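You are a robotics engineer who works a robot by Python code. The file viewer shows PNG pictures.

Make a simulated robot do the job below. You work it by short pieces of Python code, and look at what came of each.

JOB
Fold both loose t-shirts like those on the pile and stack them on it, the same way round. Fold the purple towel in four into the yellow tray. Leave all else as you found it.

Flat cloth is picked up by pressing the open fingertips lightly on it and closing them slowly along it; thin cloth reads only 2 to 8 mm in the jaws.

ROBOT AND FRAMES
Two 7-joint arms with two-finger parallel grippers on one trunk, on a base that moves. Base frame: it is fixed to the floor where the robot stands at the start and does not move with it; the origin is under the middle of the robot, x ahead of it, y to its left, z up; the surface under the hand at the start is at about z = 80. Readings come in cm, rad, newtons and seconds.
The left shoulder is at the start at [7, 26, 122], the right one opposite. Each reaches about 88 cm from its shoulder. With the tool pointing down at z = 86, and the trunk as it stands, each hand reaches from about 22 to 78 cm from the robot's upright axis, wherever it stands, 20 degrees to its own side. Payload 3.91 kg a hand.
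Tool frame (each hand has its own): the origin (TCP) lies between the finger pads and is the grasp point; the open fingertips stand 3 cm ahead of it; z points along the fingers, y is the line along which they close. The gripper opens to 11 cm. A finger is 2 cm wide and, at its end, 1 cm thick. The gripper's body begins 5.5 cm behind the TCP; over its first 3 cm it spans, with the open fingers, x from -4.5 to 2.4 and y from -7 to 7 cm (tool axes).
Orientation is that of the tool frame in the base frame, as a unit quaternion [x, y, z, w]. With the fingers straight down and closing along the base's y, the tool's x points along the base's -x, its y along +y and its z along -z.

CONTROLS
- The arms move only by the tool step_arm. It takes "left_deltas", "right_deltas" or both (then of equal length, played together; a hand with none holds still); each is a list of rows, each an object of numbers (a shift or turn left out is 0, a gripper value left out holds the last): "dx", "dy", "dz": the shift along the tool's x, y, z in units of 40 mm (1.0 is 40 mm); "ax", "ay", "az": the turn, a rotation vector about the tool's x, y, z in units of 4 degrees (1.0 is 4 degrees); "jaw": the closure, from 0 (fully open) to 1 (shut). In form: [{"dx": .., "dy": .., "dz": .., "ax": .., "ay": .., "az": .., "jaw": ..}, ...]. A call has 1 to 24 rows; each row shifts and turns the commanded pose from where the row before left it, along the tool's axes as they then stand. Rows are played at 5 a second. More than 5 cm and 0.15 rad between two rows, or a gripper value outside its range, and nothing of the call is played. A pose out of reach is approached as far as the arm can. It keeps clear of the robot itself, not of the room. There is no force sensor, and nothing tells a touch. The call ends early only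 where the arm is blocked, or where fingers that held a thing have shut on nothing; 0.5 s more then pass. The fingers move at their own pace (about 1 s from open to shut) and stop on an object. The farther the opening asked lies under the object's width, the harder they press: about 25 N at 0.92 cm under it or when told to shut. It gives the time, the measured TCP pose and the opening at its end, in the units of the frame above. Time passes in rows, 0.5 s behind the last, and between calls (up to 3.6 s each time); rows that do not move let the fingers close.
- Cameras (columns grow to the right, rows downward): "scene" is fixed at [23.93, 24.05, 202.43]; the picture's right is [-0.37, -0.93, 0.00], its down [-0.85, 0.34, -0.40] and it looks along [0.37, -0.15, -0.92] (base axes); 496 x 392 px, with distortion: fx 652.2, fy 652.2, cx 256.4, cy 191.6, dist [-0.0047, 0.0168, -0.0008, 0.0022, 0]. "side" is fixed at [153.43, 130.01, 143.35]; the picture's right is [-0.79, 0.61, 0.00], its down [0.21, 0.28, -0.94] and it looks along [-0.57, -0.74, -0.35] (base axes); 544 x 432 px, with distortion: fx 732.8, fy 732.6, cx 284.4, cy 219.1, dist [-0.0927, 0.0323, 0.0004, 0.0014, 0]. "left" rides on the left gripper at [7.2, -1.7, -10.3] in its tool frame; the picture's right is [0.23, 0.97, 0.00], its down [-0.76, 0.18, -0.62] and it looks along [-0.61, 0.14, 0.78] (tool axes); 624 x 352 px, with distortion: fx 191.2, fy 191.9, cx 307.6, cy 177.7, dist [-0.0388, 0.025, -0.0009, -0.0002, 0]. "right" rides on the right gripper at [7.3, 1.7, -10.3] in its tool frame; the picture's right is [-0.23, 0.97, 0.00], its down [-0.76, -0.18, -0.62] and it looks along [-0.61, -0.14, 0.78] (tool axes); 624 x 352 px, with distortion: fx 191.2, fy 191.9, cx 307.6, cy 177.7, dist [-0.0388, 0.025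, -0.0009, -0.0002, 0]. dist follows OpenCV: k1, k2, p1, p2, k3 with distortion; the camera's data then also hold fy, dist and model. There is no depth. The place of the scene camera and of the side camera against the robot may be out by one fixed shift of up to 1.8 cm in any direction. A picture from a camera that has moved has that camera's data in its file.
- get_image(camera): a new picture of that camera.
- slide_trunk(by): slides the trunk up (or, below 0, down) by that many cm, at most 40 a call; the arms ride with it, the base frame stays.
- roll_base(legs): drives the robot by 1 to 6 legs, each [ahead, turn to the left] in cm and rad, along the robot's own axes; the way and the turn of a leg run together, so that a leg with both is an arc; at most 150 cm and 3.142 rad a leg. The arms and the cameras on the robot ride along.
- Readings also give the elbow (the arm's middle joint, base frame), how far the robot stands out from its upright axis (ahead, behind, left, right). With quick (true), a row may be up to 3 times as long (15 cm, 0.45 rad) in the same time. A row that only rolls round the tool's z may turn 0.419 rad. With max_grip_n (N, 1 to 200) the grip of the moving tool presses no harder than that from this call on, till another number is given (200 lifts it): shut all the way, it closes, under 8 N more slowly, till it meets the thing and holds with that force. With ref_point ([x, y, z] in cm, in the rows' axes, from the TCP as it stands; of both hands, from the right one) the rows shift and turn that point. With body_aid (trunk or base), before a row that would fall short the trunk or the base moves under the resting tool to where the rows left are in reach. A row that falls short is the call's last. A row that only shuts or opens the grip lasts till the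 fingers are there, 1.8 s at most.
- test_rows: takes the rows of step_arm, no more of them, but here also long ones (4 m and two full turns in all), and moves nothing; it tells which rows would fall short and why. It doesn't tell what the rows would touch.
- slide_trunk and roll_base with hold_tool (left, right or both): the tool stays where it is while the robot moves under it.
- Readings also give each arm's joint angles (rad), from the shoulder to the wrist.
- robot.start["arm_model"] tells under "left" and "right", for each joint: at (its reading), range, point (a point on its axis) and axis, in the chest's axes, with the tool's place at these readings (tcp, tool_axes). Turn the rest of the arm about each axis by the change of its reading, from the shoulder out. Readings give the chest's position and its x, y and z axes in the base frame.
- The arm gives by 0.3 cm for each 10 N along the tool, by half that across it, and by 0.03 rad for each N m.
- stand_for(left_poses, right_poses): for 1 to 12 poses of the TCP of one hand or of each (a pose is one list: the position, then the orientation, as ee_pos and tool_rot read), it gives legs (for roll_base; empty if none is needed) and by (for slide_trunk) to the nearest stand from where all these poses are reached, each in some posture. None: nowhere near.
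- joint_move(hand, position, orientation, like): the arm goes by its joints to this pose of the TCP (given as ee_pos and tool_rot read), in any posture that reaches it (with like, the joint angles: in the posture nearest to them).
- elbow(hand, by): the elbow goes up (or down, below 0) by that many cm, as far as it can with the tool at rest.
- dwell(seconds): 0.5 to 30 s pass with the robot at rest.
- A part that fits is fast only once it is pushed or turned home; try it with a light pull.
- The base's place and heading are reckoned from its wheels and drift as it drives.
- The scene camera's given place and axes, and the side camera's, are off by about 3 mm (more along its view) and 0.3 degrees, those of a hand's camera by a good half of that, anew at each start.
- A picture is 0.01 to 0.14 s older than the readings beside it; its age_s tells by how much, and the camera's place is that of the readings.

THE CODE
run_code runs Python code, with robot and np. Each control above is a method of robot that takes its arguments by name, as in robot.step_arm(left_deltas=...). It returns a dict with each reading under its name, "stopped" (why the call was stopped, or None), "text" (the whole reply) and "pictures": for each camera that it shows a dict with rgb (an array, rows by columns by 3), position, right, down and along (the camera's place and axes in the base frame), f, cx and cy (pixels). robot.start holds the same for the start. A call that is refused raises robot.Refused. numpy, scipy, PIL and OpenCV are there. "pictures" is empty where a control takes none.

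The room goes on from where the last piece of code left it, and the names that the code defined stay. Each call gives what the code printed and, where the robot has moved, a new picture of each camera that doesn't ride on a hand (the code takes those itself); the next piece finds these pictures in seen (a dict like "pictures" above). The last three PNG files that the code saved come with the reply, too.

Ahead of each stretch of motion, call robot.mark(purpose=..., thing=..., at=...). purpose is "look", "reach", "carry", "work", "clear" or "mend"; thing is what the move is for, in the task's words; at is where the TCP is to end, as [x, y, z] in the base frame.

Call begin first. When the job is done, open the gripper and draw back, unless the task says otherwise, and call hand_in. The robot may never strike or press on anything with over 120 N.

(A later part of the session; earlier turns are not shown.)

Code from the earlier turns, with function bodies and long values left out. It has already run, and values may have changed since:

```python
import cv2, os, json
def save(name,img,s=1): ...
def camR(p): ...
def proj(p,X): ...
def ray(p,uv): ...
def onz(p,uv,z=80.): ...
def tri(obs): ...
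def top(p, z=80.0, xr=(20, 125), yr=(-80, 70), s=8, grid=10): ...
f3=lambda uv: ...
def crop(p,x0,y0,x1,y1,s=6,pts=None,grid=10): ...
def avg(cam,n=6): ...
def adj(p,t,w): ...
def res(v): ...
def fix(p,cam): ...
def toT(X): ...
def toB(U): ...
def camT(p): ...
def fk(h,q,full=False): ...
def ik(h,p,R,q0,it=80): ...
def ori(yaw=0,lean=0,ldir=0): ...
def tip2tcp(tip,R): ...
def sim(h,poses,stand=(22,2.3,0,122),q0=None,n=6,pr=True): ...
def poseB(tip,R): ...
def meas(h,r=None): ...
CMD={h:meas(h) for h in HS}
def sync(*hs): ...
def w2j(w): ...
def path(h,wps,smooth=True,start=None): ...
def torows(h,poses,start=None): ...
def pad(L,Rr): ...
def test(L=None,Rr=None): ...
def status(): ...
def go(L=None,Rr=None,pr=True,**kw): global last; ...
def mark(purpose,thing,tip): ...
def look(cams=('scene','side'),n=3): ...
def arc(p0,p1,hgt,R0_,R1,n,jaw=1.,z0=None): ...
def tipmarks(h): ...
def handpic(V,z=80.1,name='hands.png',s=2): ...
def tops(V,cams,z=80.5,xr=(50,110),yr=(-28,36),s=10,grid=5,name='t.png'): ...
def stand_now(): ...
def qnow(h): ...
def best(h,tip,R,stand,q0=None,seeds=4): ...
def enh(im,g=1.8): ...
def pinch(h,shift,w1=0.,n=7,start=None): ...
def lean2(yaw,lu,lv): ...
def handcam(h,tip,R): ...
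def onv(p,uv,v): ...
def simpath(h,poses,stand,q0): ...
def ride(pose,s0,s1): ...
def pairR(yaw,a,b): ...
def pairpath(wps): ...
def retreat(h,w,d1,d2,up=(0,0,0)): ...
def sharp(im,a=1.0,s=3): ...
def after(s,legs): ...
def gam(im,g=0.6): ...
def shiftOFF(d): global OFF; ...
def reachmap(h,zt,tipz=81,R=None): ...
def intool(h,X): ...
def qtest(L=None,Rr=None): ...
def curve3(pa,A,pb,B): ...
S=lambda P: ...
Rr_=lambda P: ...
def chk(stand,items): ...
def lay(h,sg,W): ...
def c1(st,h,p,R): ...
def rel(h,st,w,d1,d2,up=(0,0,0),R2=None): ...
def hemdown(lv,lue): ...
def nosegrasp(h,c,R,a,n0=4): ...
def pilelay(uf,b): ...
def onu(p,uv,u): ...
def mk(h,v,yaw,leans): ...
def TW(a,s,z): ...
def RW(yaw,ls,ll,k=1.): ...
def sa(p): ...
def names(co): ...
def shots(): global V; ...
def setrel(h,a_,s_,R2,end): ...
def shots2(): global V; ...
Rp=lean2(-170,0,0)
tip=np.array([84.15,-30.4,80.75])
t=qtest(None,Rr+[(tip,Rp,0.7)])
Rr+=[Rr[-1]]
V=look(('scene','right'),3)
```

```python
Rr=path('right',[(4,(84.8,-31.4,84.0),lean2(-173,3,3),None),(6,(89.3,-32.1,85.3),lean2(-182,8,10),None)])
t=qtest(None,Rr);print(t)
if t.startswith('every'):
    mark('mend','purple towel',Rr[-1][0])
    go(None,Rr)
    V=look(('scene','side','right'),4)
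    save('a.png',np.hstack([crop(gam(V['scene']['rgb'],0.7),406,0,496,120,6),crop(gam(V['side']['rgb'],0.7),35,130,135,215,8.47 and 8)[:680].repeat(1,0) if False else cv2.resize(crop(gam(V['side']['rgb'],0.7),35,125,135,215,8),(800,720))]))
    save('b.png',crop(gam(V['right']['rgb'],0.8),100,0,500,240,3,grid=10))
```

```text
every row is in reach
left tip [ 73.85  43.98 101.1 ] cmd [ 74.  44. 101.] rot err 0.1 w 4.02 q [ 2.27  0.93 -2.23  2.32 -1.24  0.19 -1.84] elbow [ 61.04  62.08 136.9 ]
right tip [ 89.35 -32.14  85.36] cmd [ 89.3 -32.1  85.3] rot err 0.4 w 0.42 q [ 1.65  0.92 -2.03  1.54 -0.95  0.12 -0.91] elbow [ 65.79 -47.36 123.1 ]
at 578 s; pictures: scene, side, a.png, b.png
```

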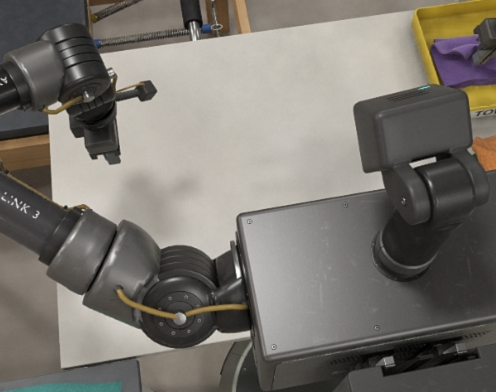

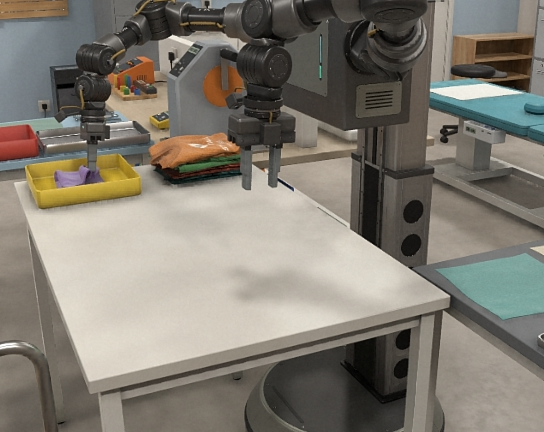

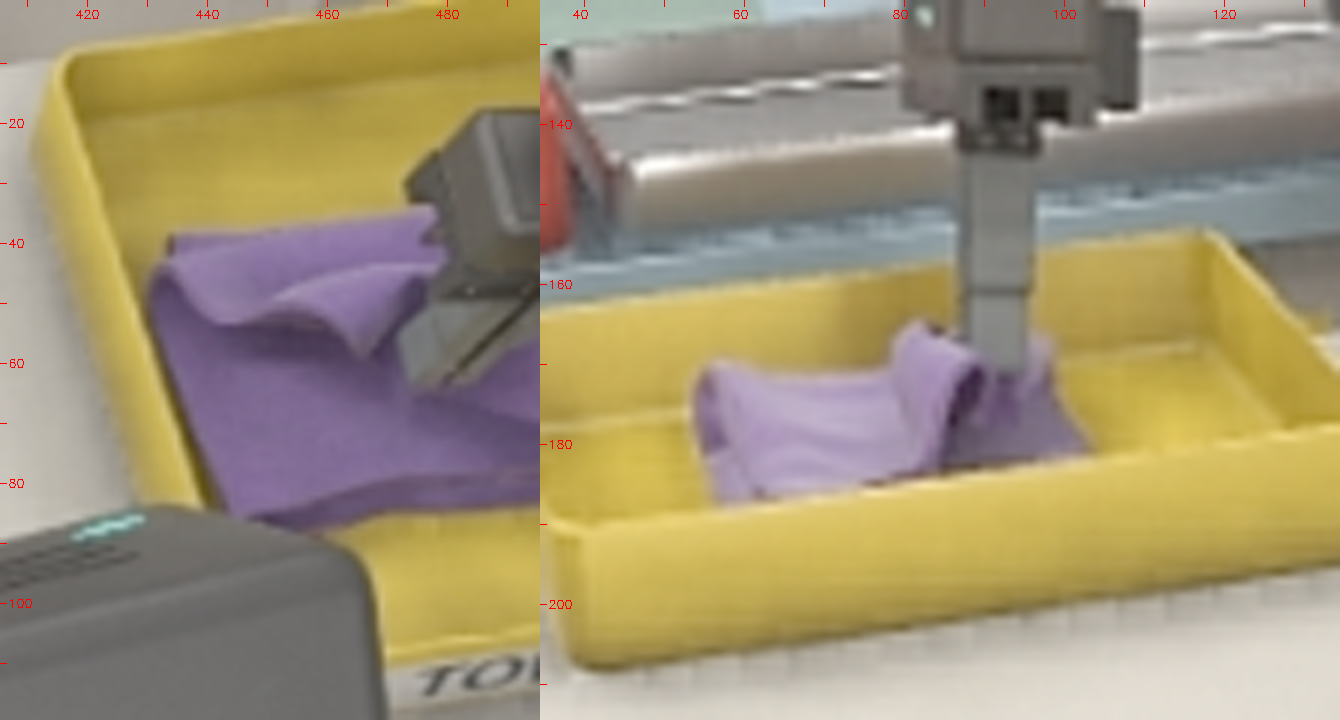

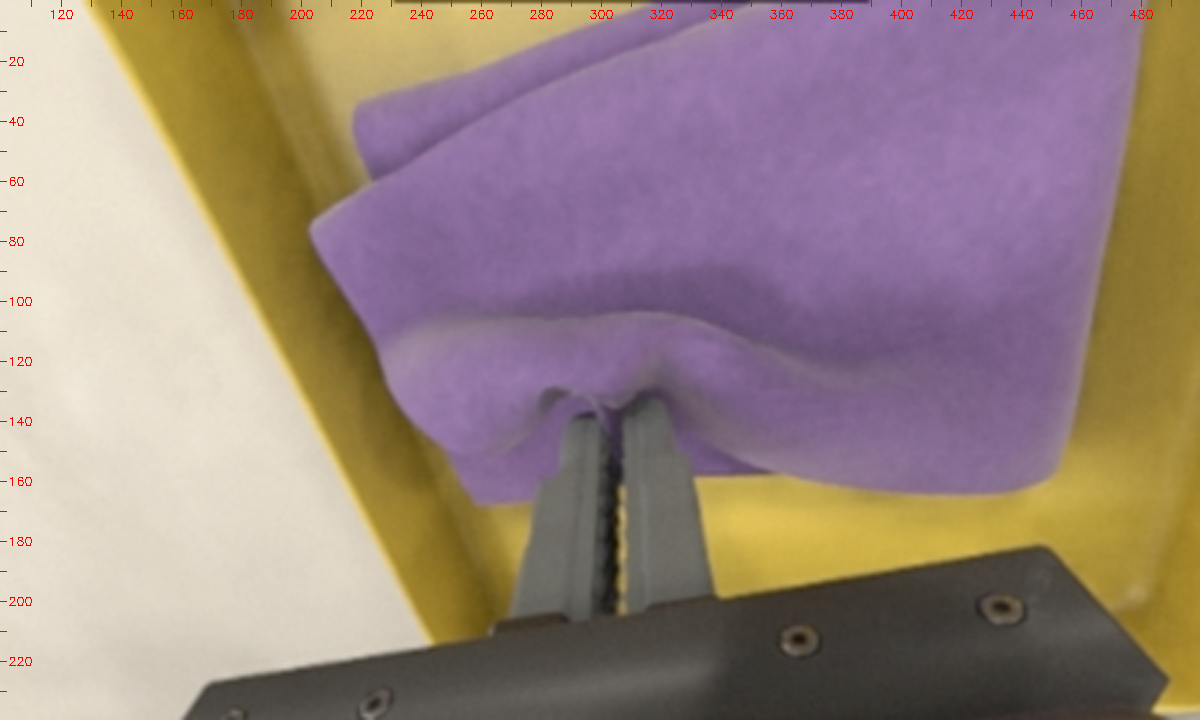

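```python
Rq=lean2(-178,0,0)
Rr=path('right',[(4,(87.2,-31.0,83.6),lean2(-179,-6,6),None),(4,(86.6,-30.3,82.0),Rq,None)]);Rr+=[Rr[-1]]
t=qtest(None,Rr);print(t)
if t.startswith('every'):
    mark('mend','purple towel',Rr[-1][0])
    go(None,Rr)
    V=look(('scene','side','right'),4)
    save('a.png',np.hstack([crop(gam(V['scene']['rgb'],0.7),406,0,496,120,6),crop(gam(V['side']['rgb'],0.7),35,125,135,215,8)]))
    save('b.png',crop(gam(V['right']['rgb'],0.8),100,0,500,240,3,grid=10))
```

```text
every row is in reach
left tip [ 73.82  44.   101.1 ] cmd [ 74.  44. 101.] rot err 0.1 w 4.02 q [ 2.27  0.93 -2.22  2.32 -1.24  0.2  -1.84] elbow [ 60.95  62.05 136.8 ]
right tip [ 86.66 -30.36  82.13] cmd [ 86.6 -30.3  82. ] rot err 0.4 w 0.42 q [ 1.65  0.76 -2.13  1.55 -1.05  0.07 -0.82] elbow [ 69.89 -43.11 123.  ]
at 580 s; pictures: scene, side, a.png, b.png
```

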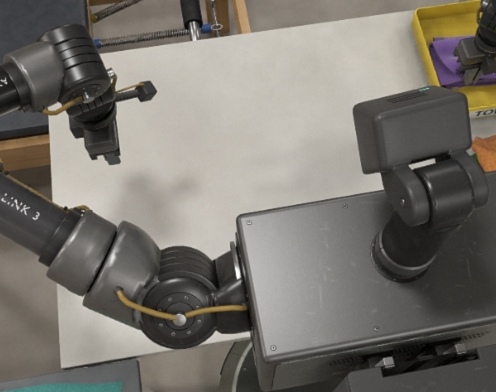

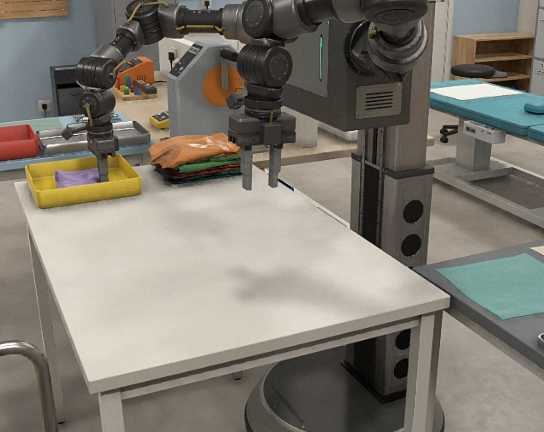

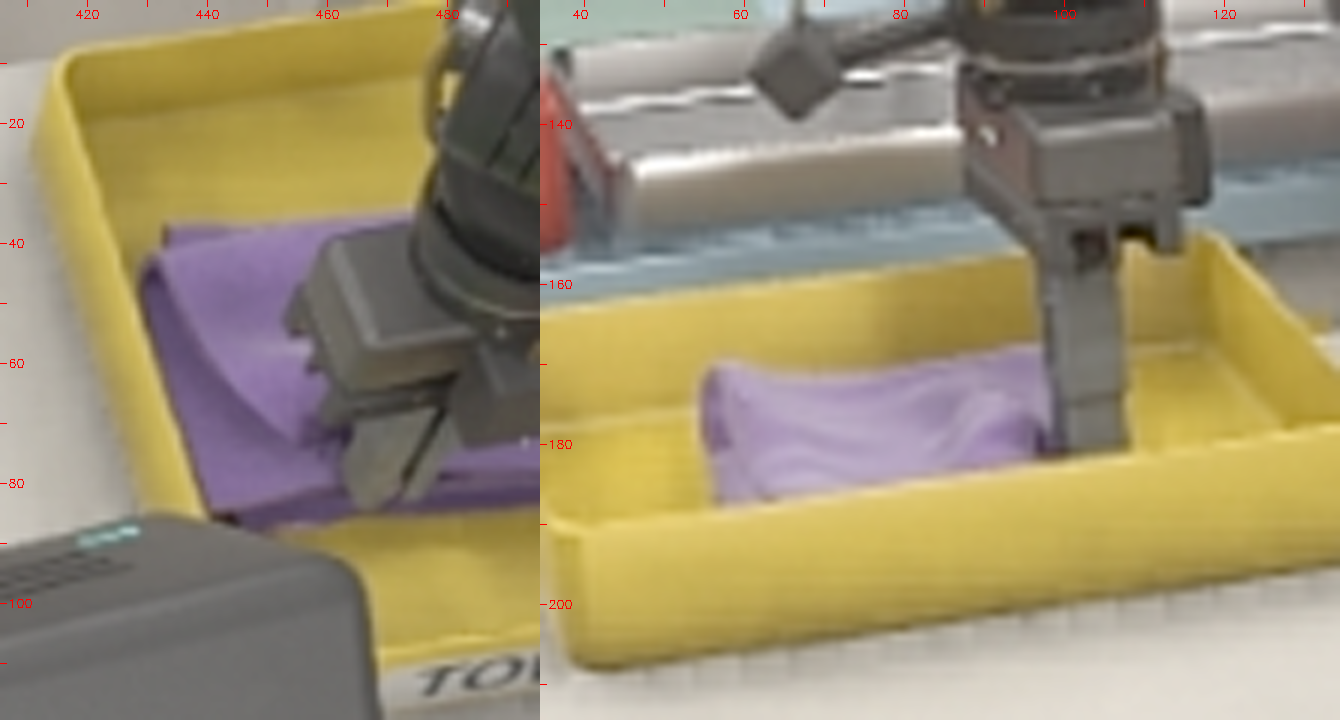

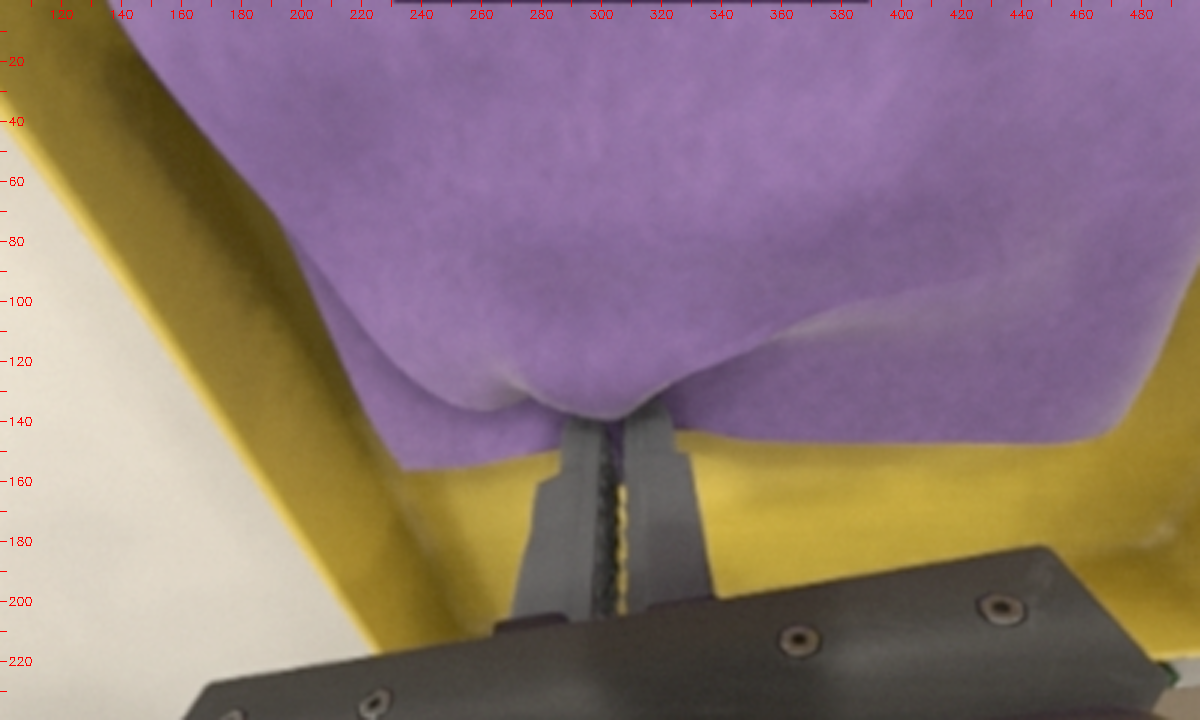

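```python
p=CMD['right'][0];n=7;w0,w1=0.42,3.2;dv_=np.array([-0.035,1,0])
Rr=[(p+dv_*((w1-w0)*i/n)/2,Rq,w2j(w0+(w1-w0)*i/n)) for i in range(1,n+1)];Rr+=[Rr[-1]]
q_=Rr[-1][0]
Rr+=path('right',[(2,(87.2,q_[1],82.65),None,None),(4,(90.5,q_[1],82.85),None,None),(4,(94.2,q_[1],83.55),None,None),(3,(95.6,q_[1],85.5),None,None),(6,(89,-31,101),lean2(-180,8,0),4.5)],start=Rr[-1])
t=qtest(None,Rr);print(t)
if t.startswith('every'):
    mark('mend','purple towel',Rr[17][0])
    if go(None,Rr[:18],pr=False):
        mark('clear','purple towel',Rr[-1][0]);go(None,Rr[18:])
    shots2()
```

```text
every row is in reach
left tip [ 73.85  44.   101.09] cmd [ 74.  44. 101.] rot err 0.1 w 4.02 q [ 2.27  0.93 -2.22  2.32 -1.24  0.19 -1.84] elbow [ 60.95  62.05 136.8 ]
right tip [ 89.01 -31.03 101.05] cmd [ 89. -31. 101.] rot err 0.1 w 4.46 q [ 2.06  0.83 -2.12  1.7  -1.26  0.2  -0.73] elbow [ 65.78 -44.91 134.  ]
at 586 s; pictures: scene, side, a.png, b.png, t.png
```

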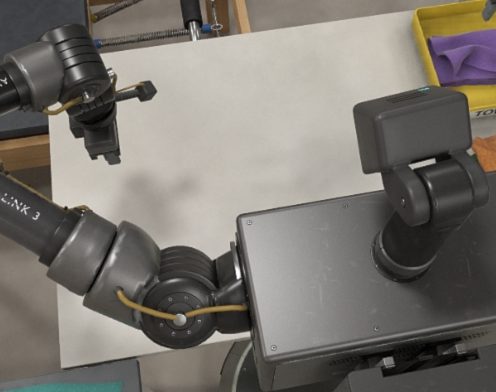

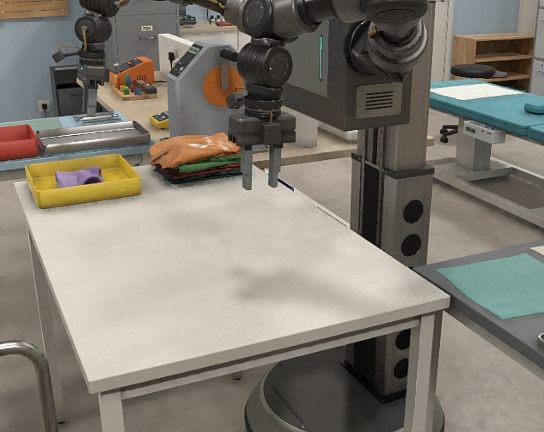

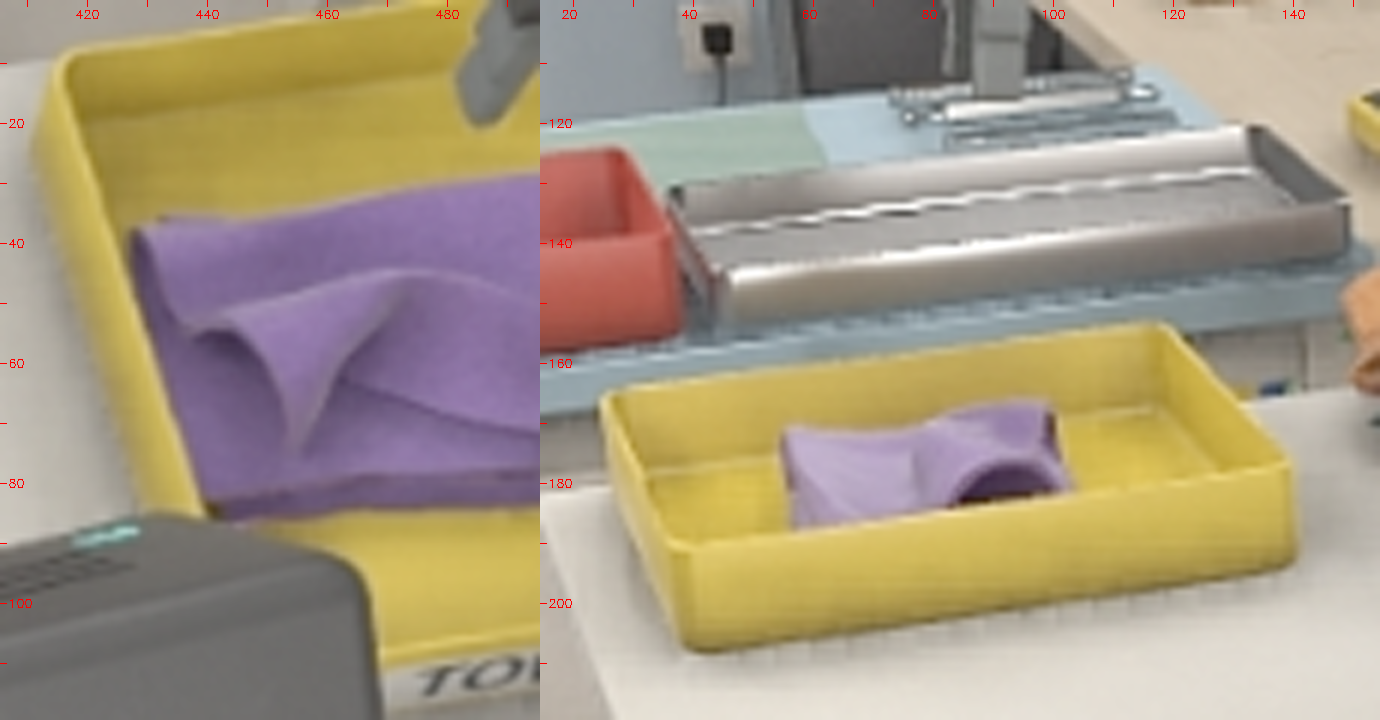

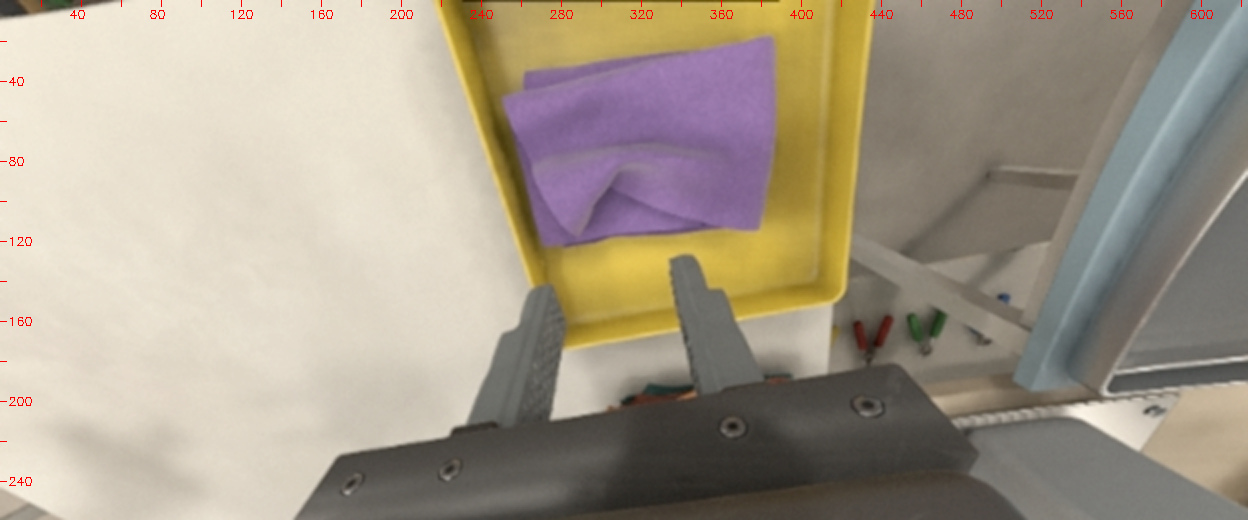

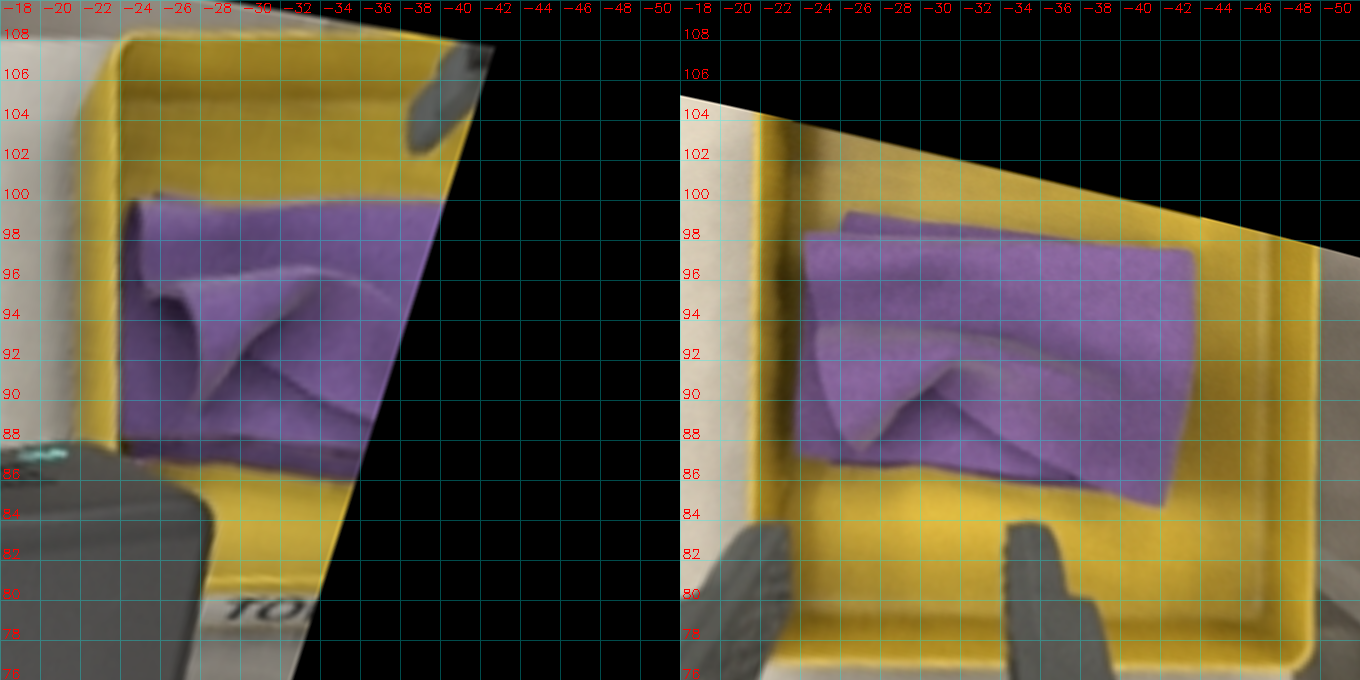

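```python
Rq=lean2(-176,0,0)
Rr=path('right',[(6,(91.0,-31.3,86.5),Rq,4.5),(4,(90.5,-31.3,82.75),None,4.5),(7,(87.2,-30.3,82.45),None,6.7),(1,None,None,None),(3,(86.9,-30.3,85.5),None,None),(6,(88,-31,101),lean2(-180,8,0),None)])
t=qtest(None,Rr);print(t)
if t.startswith('every'):
    mark('mend','purple towel',Rr[16][0])
    if go(None,Rr[:18],pr=True):
        mark('clear','purple towel',Rr[-1][0]);go(None,Rr[18:])
    shots2()
```

```text
every row is in reach
left tip [ 73.85  44.   101.08] cmd [ 74.  44. 101.] rot err 0.1 w 4.02 q [ 2.27  0.93 -2.22  2.32 -1.24  0.2  -1.84] elbow [ 60.95  62.05 136.8 ]
right tip [ 87.26 -30.39  82.52] cmd [ 87.2  -30.3   82.45] rot err 0.4 w 6.68 q [ 1.68  0.74 -2.19  1.54 -1.03  0.09 -0.85] elbow [ 70.37 -42.49 123.8 ]
left tip [ 73.82  43.98 101.1 ] cmd [ 74.  44. 101.] rot err 0.1 w 4.02 q [ 2.27  0.93 -2.22  2.32 -1.24  0.2  -1.84] elbow [ 60.95  62.05 136.8 ]
right tip [ 87.94 -31.04 101.05] cmd [ 88. -31. 101.] rot err 0.5 w 6.7 q [ 2.06  0.86 -2.09  1.75 -1.28  0.18 -0.72] elbow [ 65.14 -45.76 133.6 ]
at 592 s; pictures: scene, side, a.png, b.png, t.png
```

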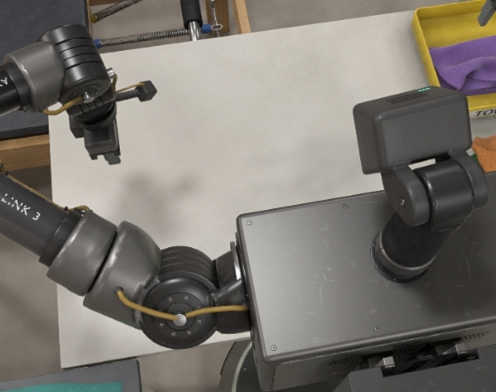

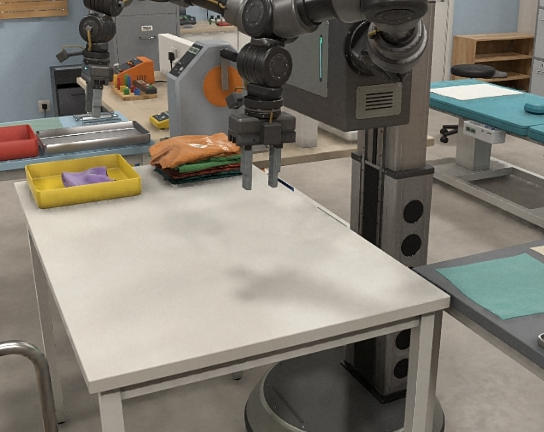

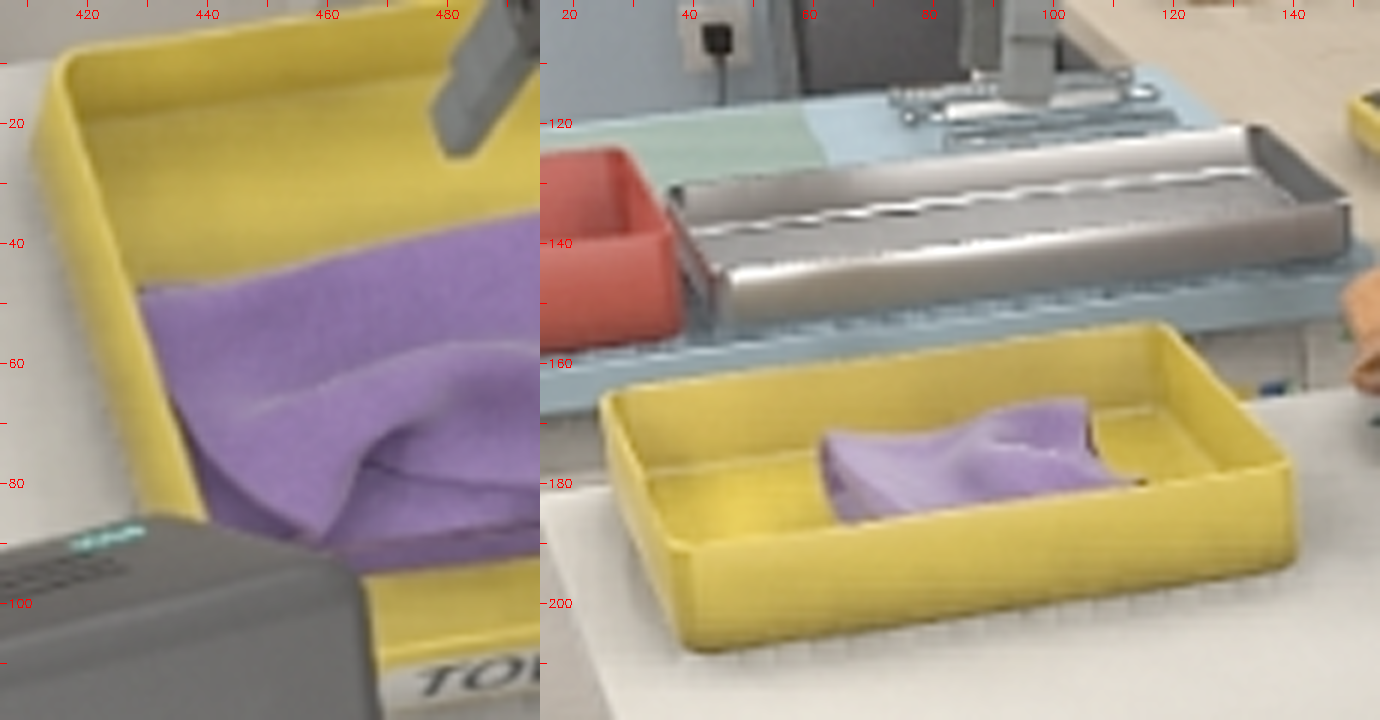

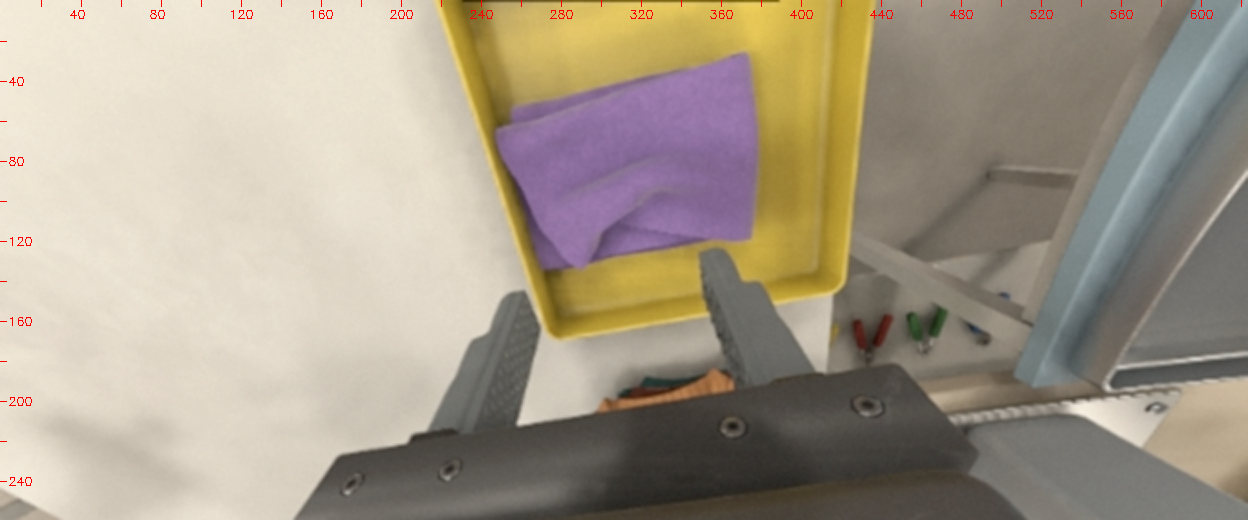

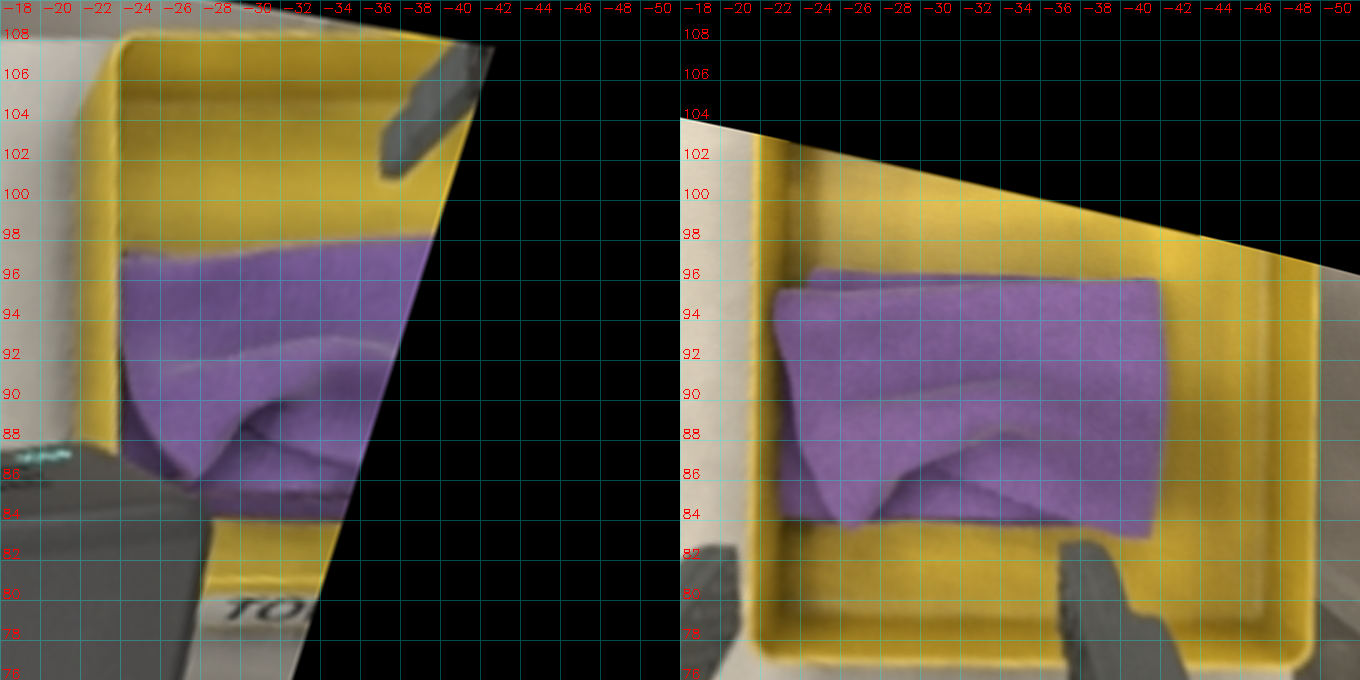

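```python
Rs_=lean2(-255,0,0)
Rr=path('right',[(11,(89.3,-31.9,86.8),Rs_,5.0)])
t=qtest(None,Rr+[(np.array([89.3,-31.9,82.0]),Rs_,0.5),(np.array([90,-34,82.0]),Rs_,0.5)]);print(t)
if t.startswith('every'):
    mark('mend','purple towel',(89.3,-31.9,82.0))
    go(None,Rr)
    V=look(('scene','side','right'),4)
    tm=tipmarks('right');tm[:,2]=82.5
    save('b.png',crop(gam(V['right']['rgb'],0.8),160,0,480,230,4,proj(V['right'],tm),grid=10))
    save('t.png',top(V['right'],82.5,xr=(78,100),yr=(-44,-20),s=32,grid=1));print(np.round(tm,1).tolist())
```

```text
every row is in reach
left tip [ 73.86  43.99 101.09] cmd [ 74.  44. 101.] rot err 0.1 w 4.02 q [ 2.27  0.93 -2.22  2.32 -1.24  0.19 -1.84] elbow [ 61.04  62.08 136.9 ]
right tip [ 89.34 -31.95  86.76] cmd [ 89.3 -31.9  86.8] rot err 0.0 w 4.92 q [ 1.68  0.76 -2.03  1.44 -1.2   0.13  0.41] elbow [ 70.06 -42.97 124.4 ]
[[91.5, -30.3, 82.5], [92.4, -30.1, 82.5], [92.0, -32.3, 82.5], [92.9, -32.0, 82.5], [86.7, -31.6, 82.5], [85.7, -31.9, 82.5], [87.2, -33.6, 82.5], [86.3, -33.8, 82.5]]
at 595 s; pictures: scene, side, b.png, t.png
```

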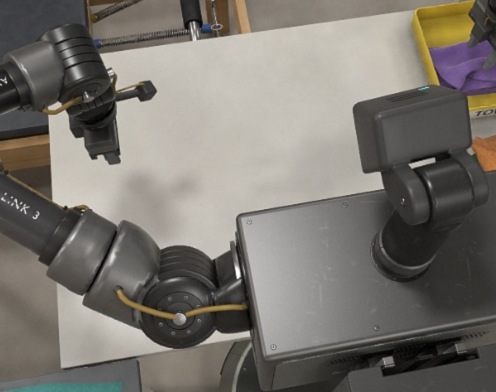

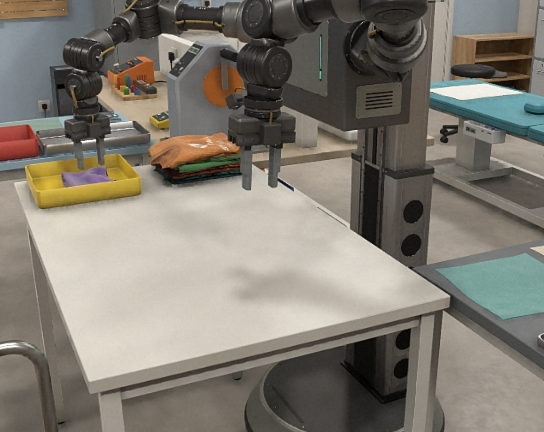

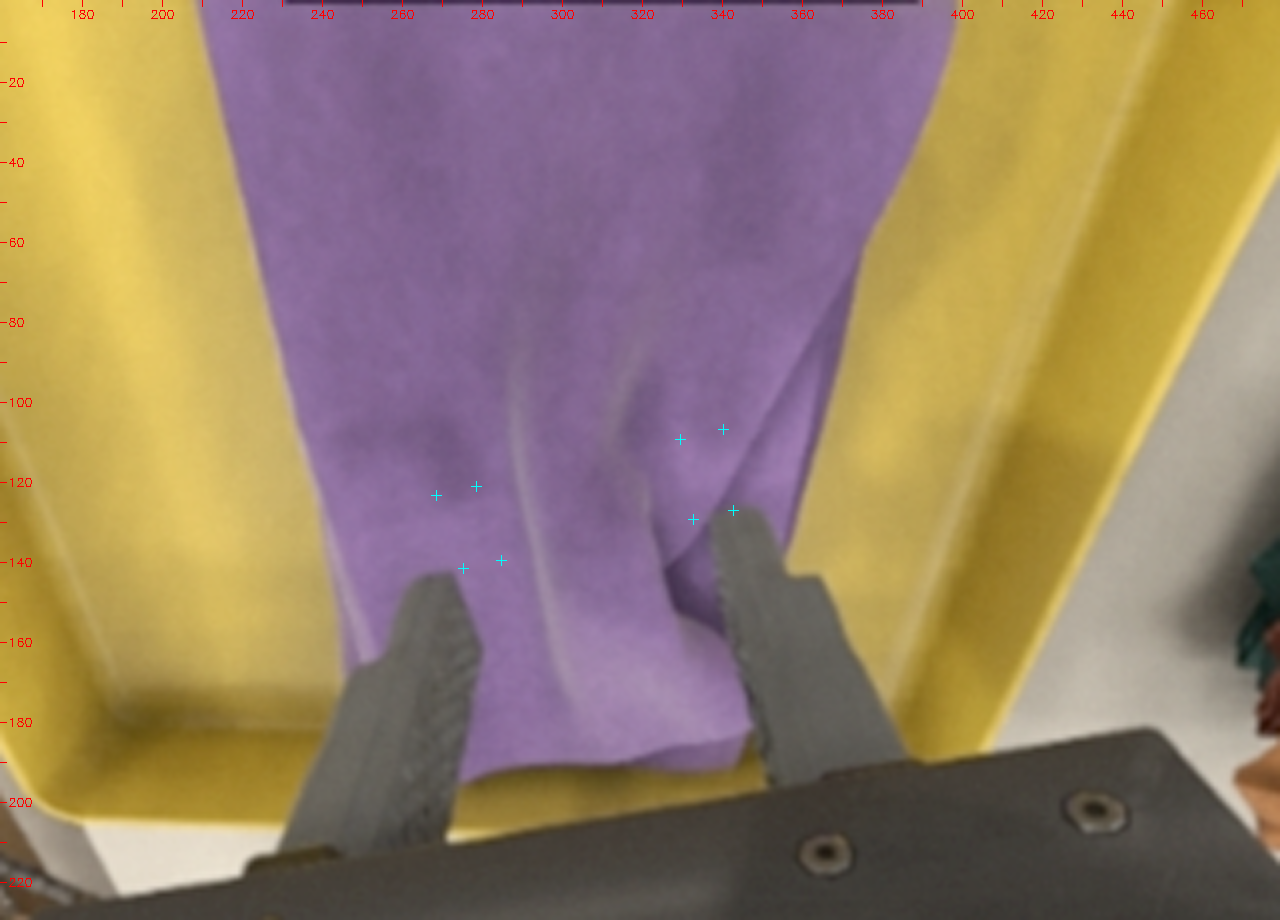

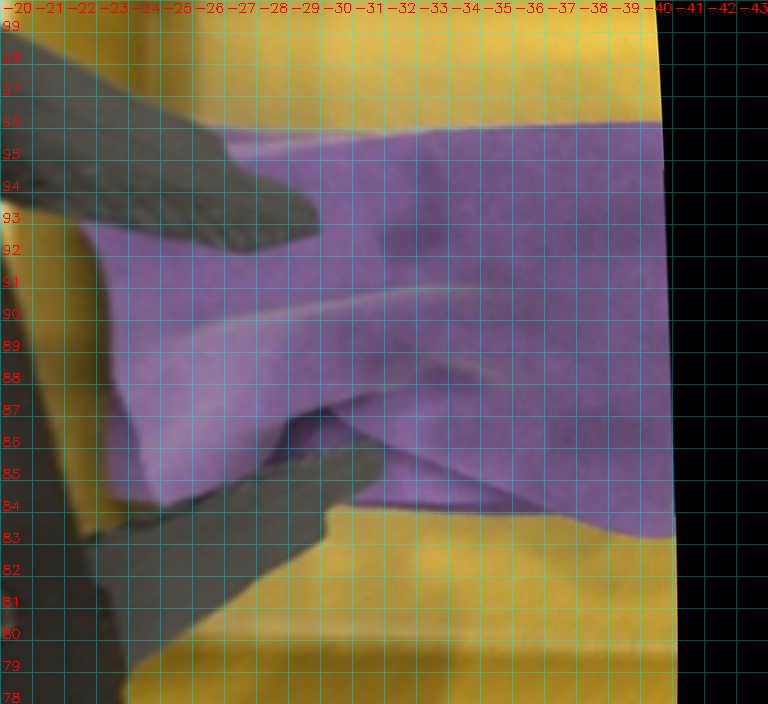

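```python
p=np.array([89.65,-32.1,82.0]);dn=-np.array([np.cos(np.radians(15)),np.sin(np.radians(15)),0])
Rr=path('right',[(5,p,None,None)]);Rr+=[Rr[-1]]
n=7;w0,w1=5.0,7.4
Rr+=[(p+dn*((w1-w0)*i/n)/2,Rs_,w2j(w0+(w1-w0)*i/n)) for i in range(1,n+1)];Rr+=[Rr[-1]]
q_=Rr[-1][0]+[1.2,-2.0,0]
Rr+=path('right',[(4,q_,None,None)],start=Rr[-1]);k_=len(Rr)
Rr+=path('right',[(3,q_+[0,0,3],None,None),(7,(90,-31,99),lean2(-230,6,0),None)],start=Rr[-1])
t=qtest(None,Rr);print(t)
if t.startswith('every'):
    mark('mend','purple towel',q_)
    if go(None,Rr[:k_],pr=True):
        mark('clear','purple towel',Rr[-1][0]);go(None,Rr[k_:])
    shots2()
```

```text
every row is in reach
left tip [ 73.83  44.01 101.09] cmd [ 74.  44. 101.] rot err 0.1 w 4.02 q [ 2.27  0.93 -2.22  2.32 -1.24  0.19 -1.84] elbow [ 61.04  62.08 136.9 ]
right tip [ 89.73 -34.35  82.13] cmd [ 89.69 -34.41  82.  ] rot err 0.2 w 7.36 q [ 1.58  0.76 -2.04  1.31 -1.12  0.13  0.31] elbow [ 70.14 -42.85 121.4 ]
left tip [ 73.86  43.96 101.1 ] cmd [ 74.  44. 101.] rot err 0.2 w 4.02 q [ 2.27  0.93 -2.22  2.32 -1.24  0.19 -1.84] elbow [ 60.95  62.05 136.8 ]
right tip [ 90.03 -31.11  99.  ] cmd [ 90. -31.  99.] rot err 0.4 w 7.38 q [ 1.99  0.8  -2.1   1.61 -1.26  0.21  0.09] elbow [ 67.23 -44.09 132.6 ]
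at 601 s; pictures: scene, side, a.png, b.png, t.png
```

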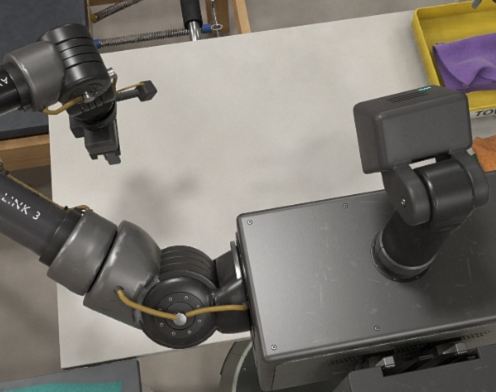

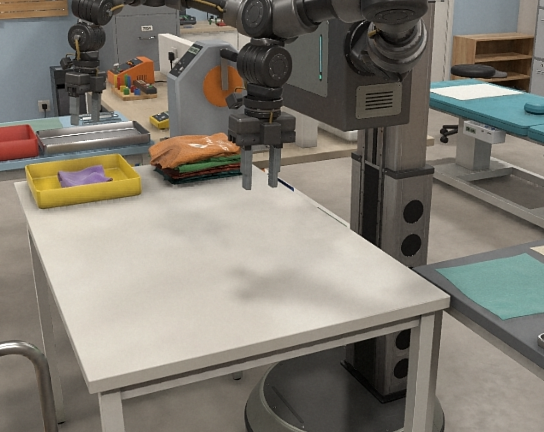

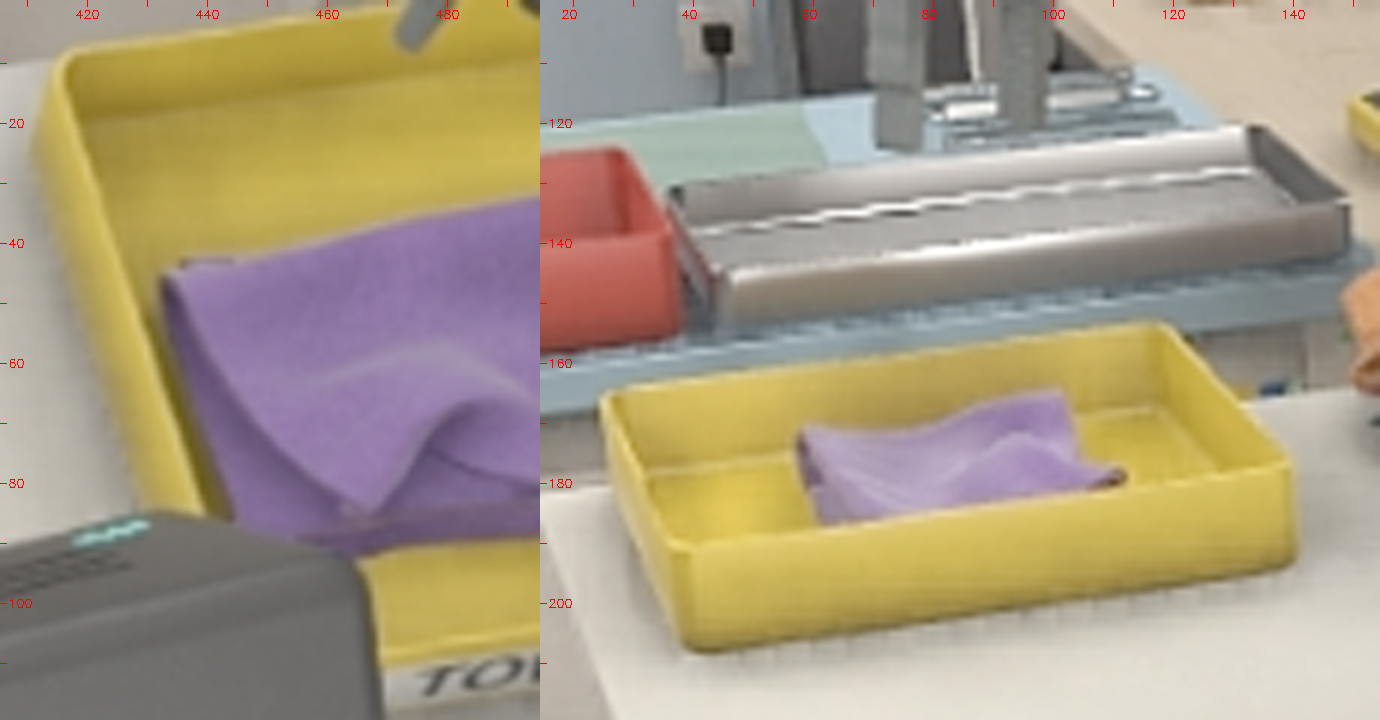

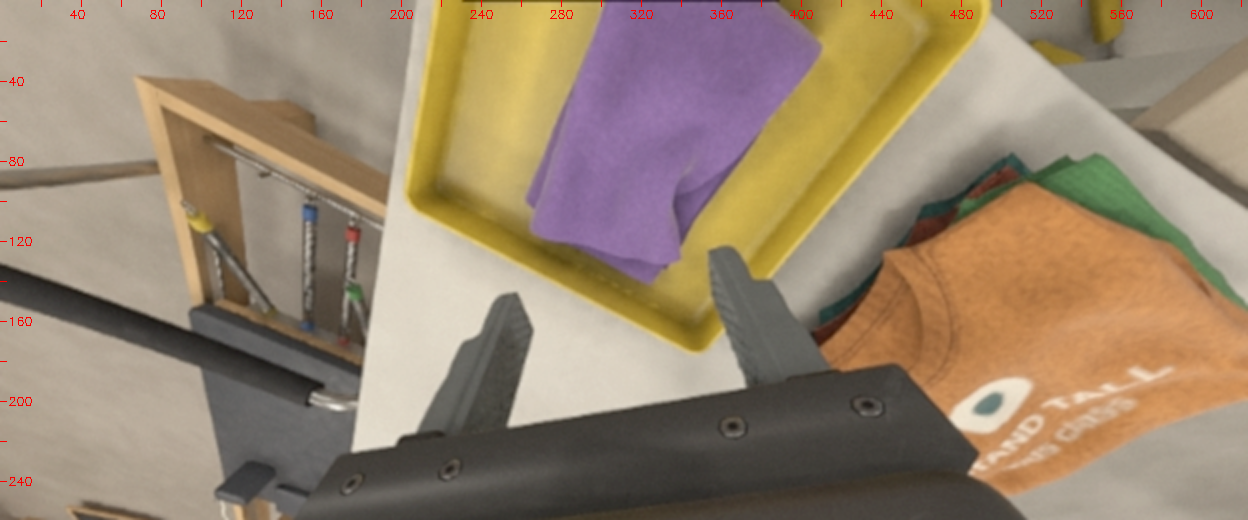

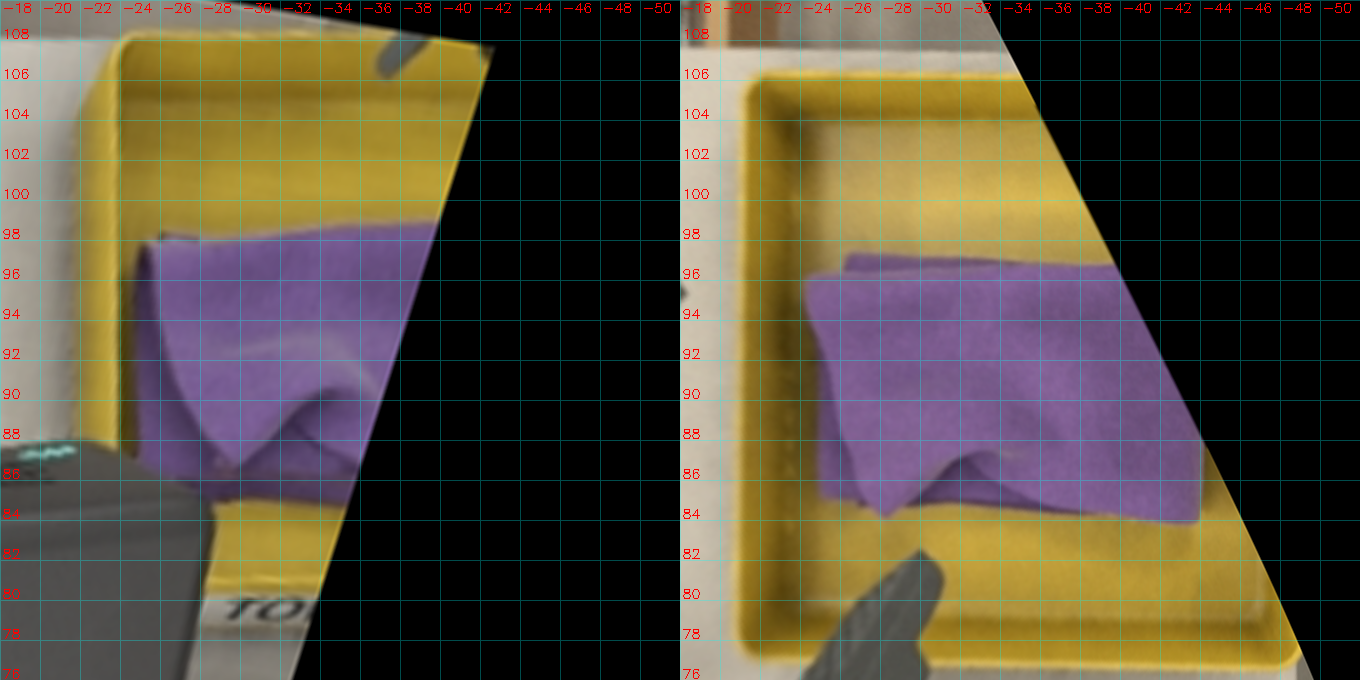

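```python
Rq=lean2(-170,0,0);p=np.array([86.9,-32.55,82.0]);dn=np.array([np.cos(np.radians(100)),np.sin(np.radians(100)),0])
Rr=path('right',[(9,p+[0,0,4.5],Rq,7.0),(5,p,None,None)]);Rr+=[Rr[-1]]
n=7;w0,w1=7.0,9.6
Rr+=[(p+dn*((w1-w0)*i/n)/2,Rq,w2j(w0+(w1-w0)*i/n)) for i in range(1,n+1)];Rr+=[Rr[-1]]
q_=Rr[-1][0];k_=len(Rr)
Rr+=path('right',[(3,q_+[0,0,3.5],None,None),(7,(88,-31,101),lean2(-180,8,0),None)],start=Rr[-1])
t=qtest(None,Rr);print(t,np.round(torows('right',Rr)[1],3))
if t.startswith('every'):
    mark('mend','purple towel',q_)
    if go(None,Rr[:k_],pr=True):
        mark('clear','purple towel',Rr[-1][0]);go(None,Rr[k_:])
    shots2()
```

```text
every row is in reach [2.73 0.12]
left tip [ 73.85  44.   101.08] cmd [ 74.  44. 101.] rot err 0.1 w 4.02 q [ 2.27  0.93 -2.22  2.32 -1.24  0.19 -1.84] elbow [ 60.95  62.05 136.8 ]
right tip [ 86.72 -31.29  82.09] cmd [ 86.67 -31.27  82.  ] rot err 0.6 w 9.64 q [ 1.66  0.77 -2.16  1.54 -1.04  0.07 -0.98] elbow [ 69.83 -43.32 123.2 ]
left tip [ 73.84  44.   101.08] cmd [ 74.  44. 101.] rot err 0.1 w 4.02 q [ 2.27  0.93 -2.22  2.32 -1.24  0.19 -1.84] elbow [ 61.04  62.08 136.9 ]
right tip [ 88.01 -30.98 101.01] cmd [ 88. -31. 101.] rot err 0.2 w 9.62 q [ 2.08  0.85 -2.13  1.75 -1.26  0.18 -0.71] elbow [ 65.17 -45.45 134.1 ]
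at 609 s; pictures: scene, side, a.png, b.png, t.png
```

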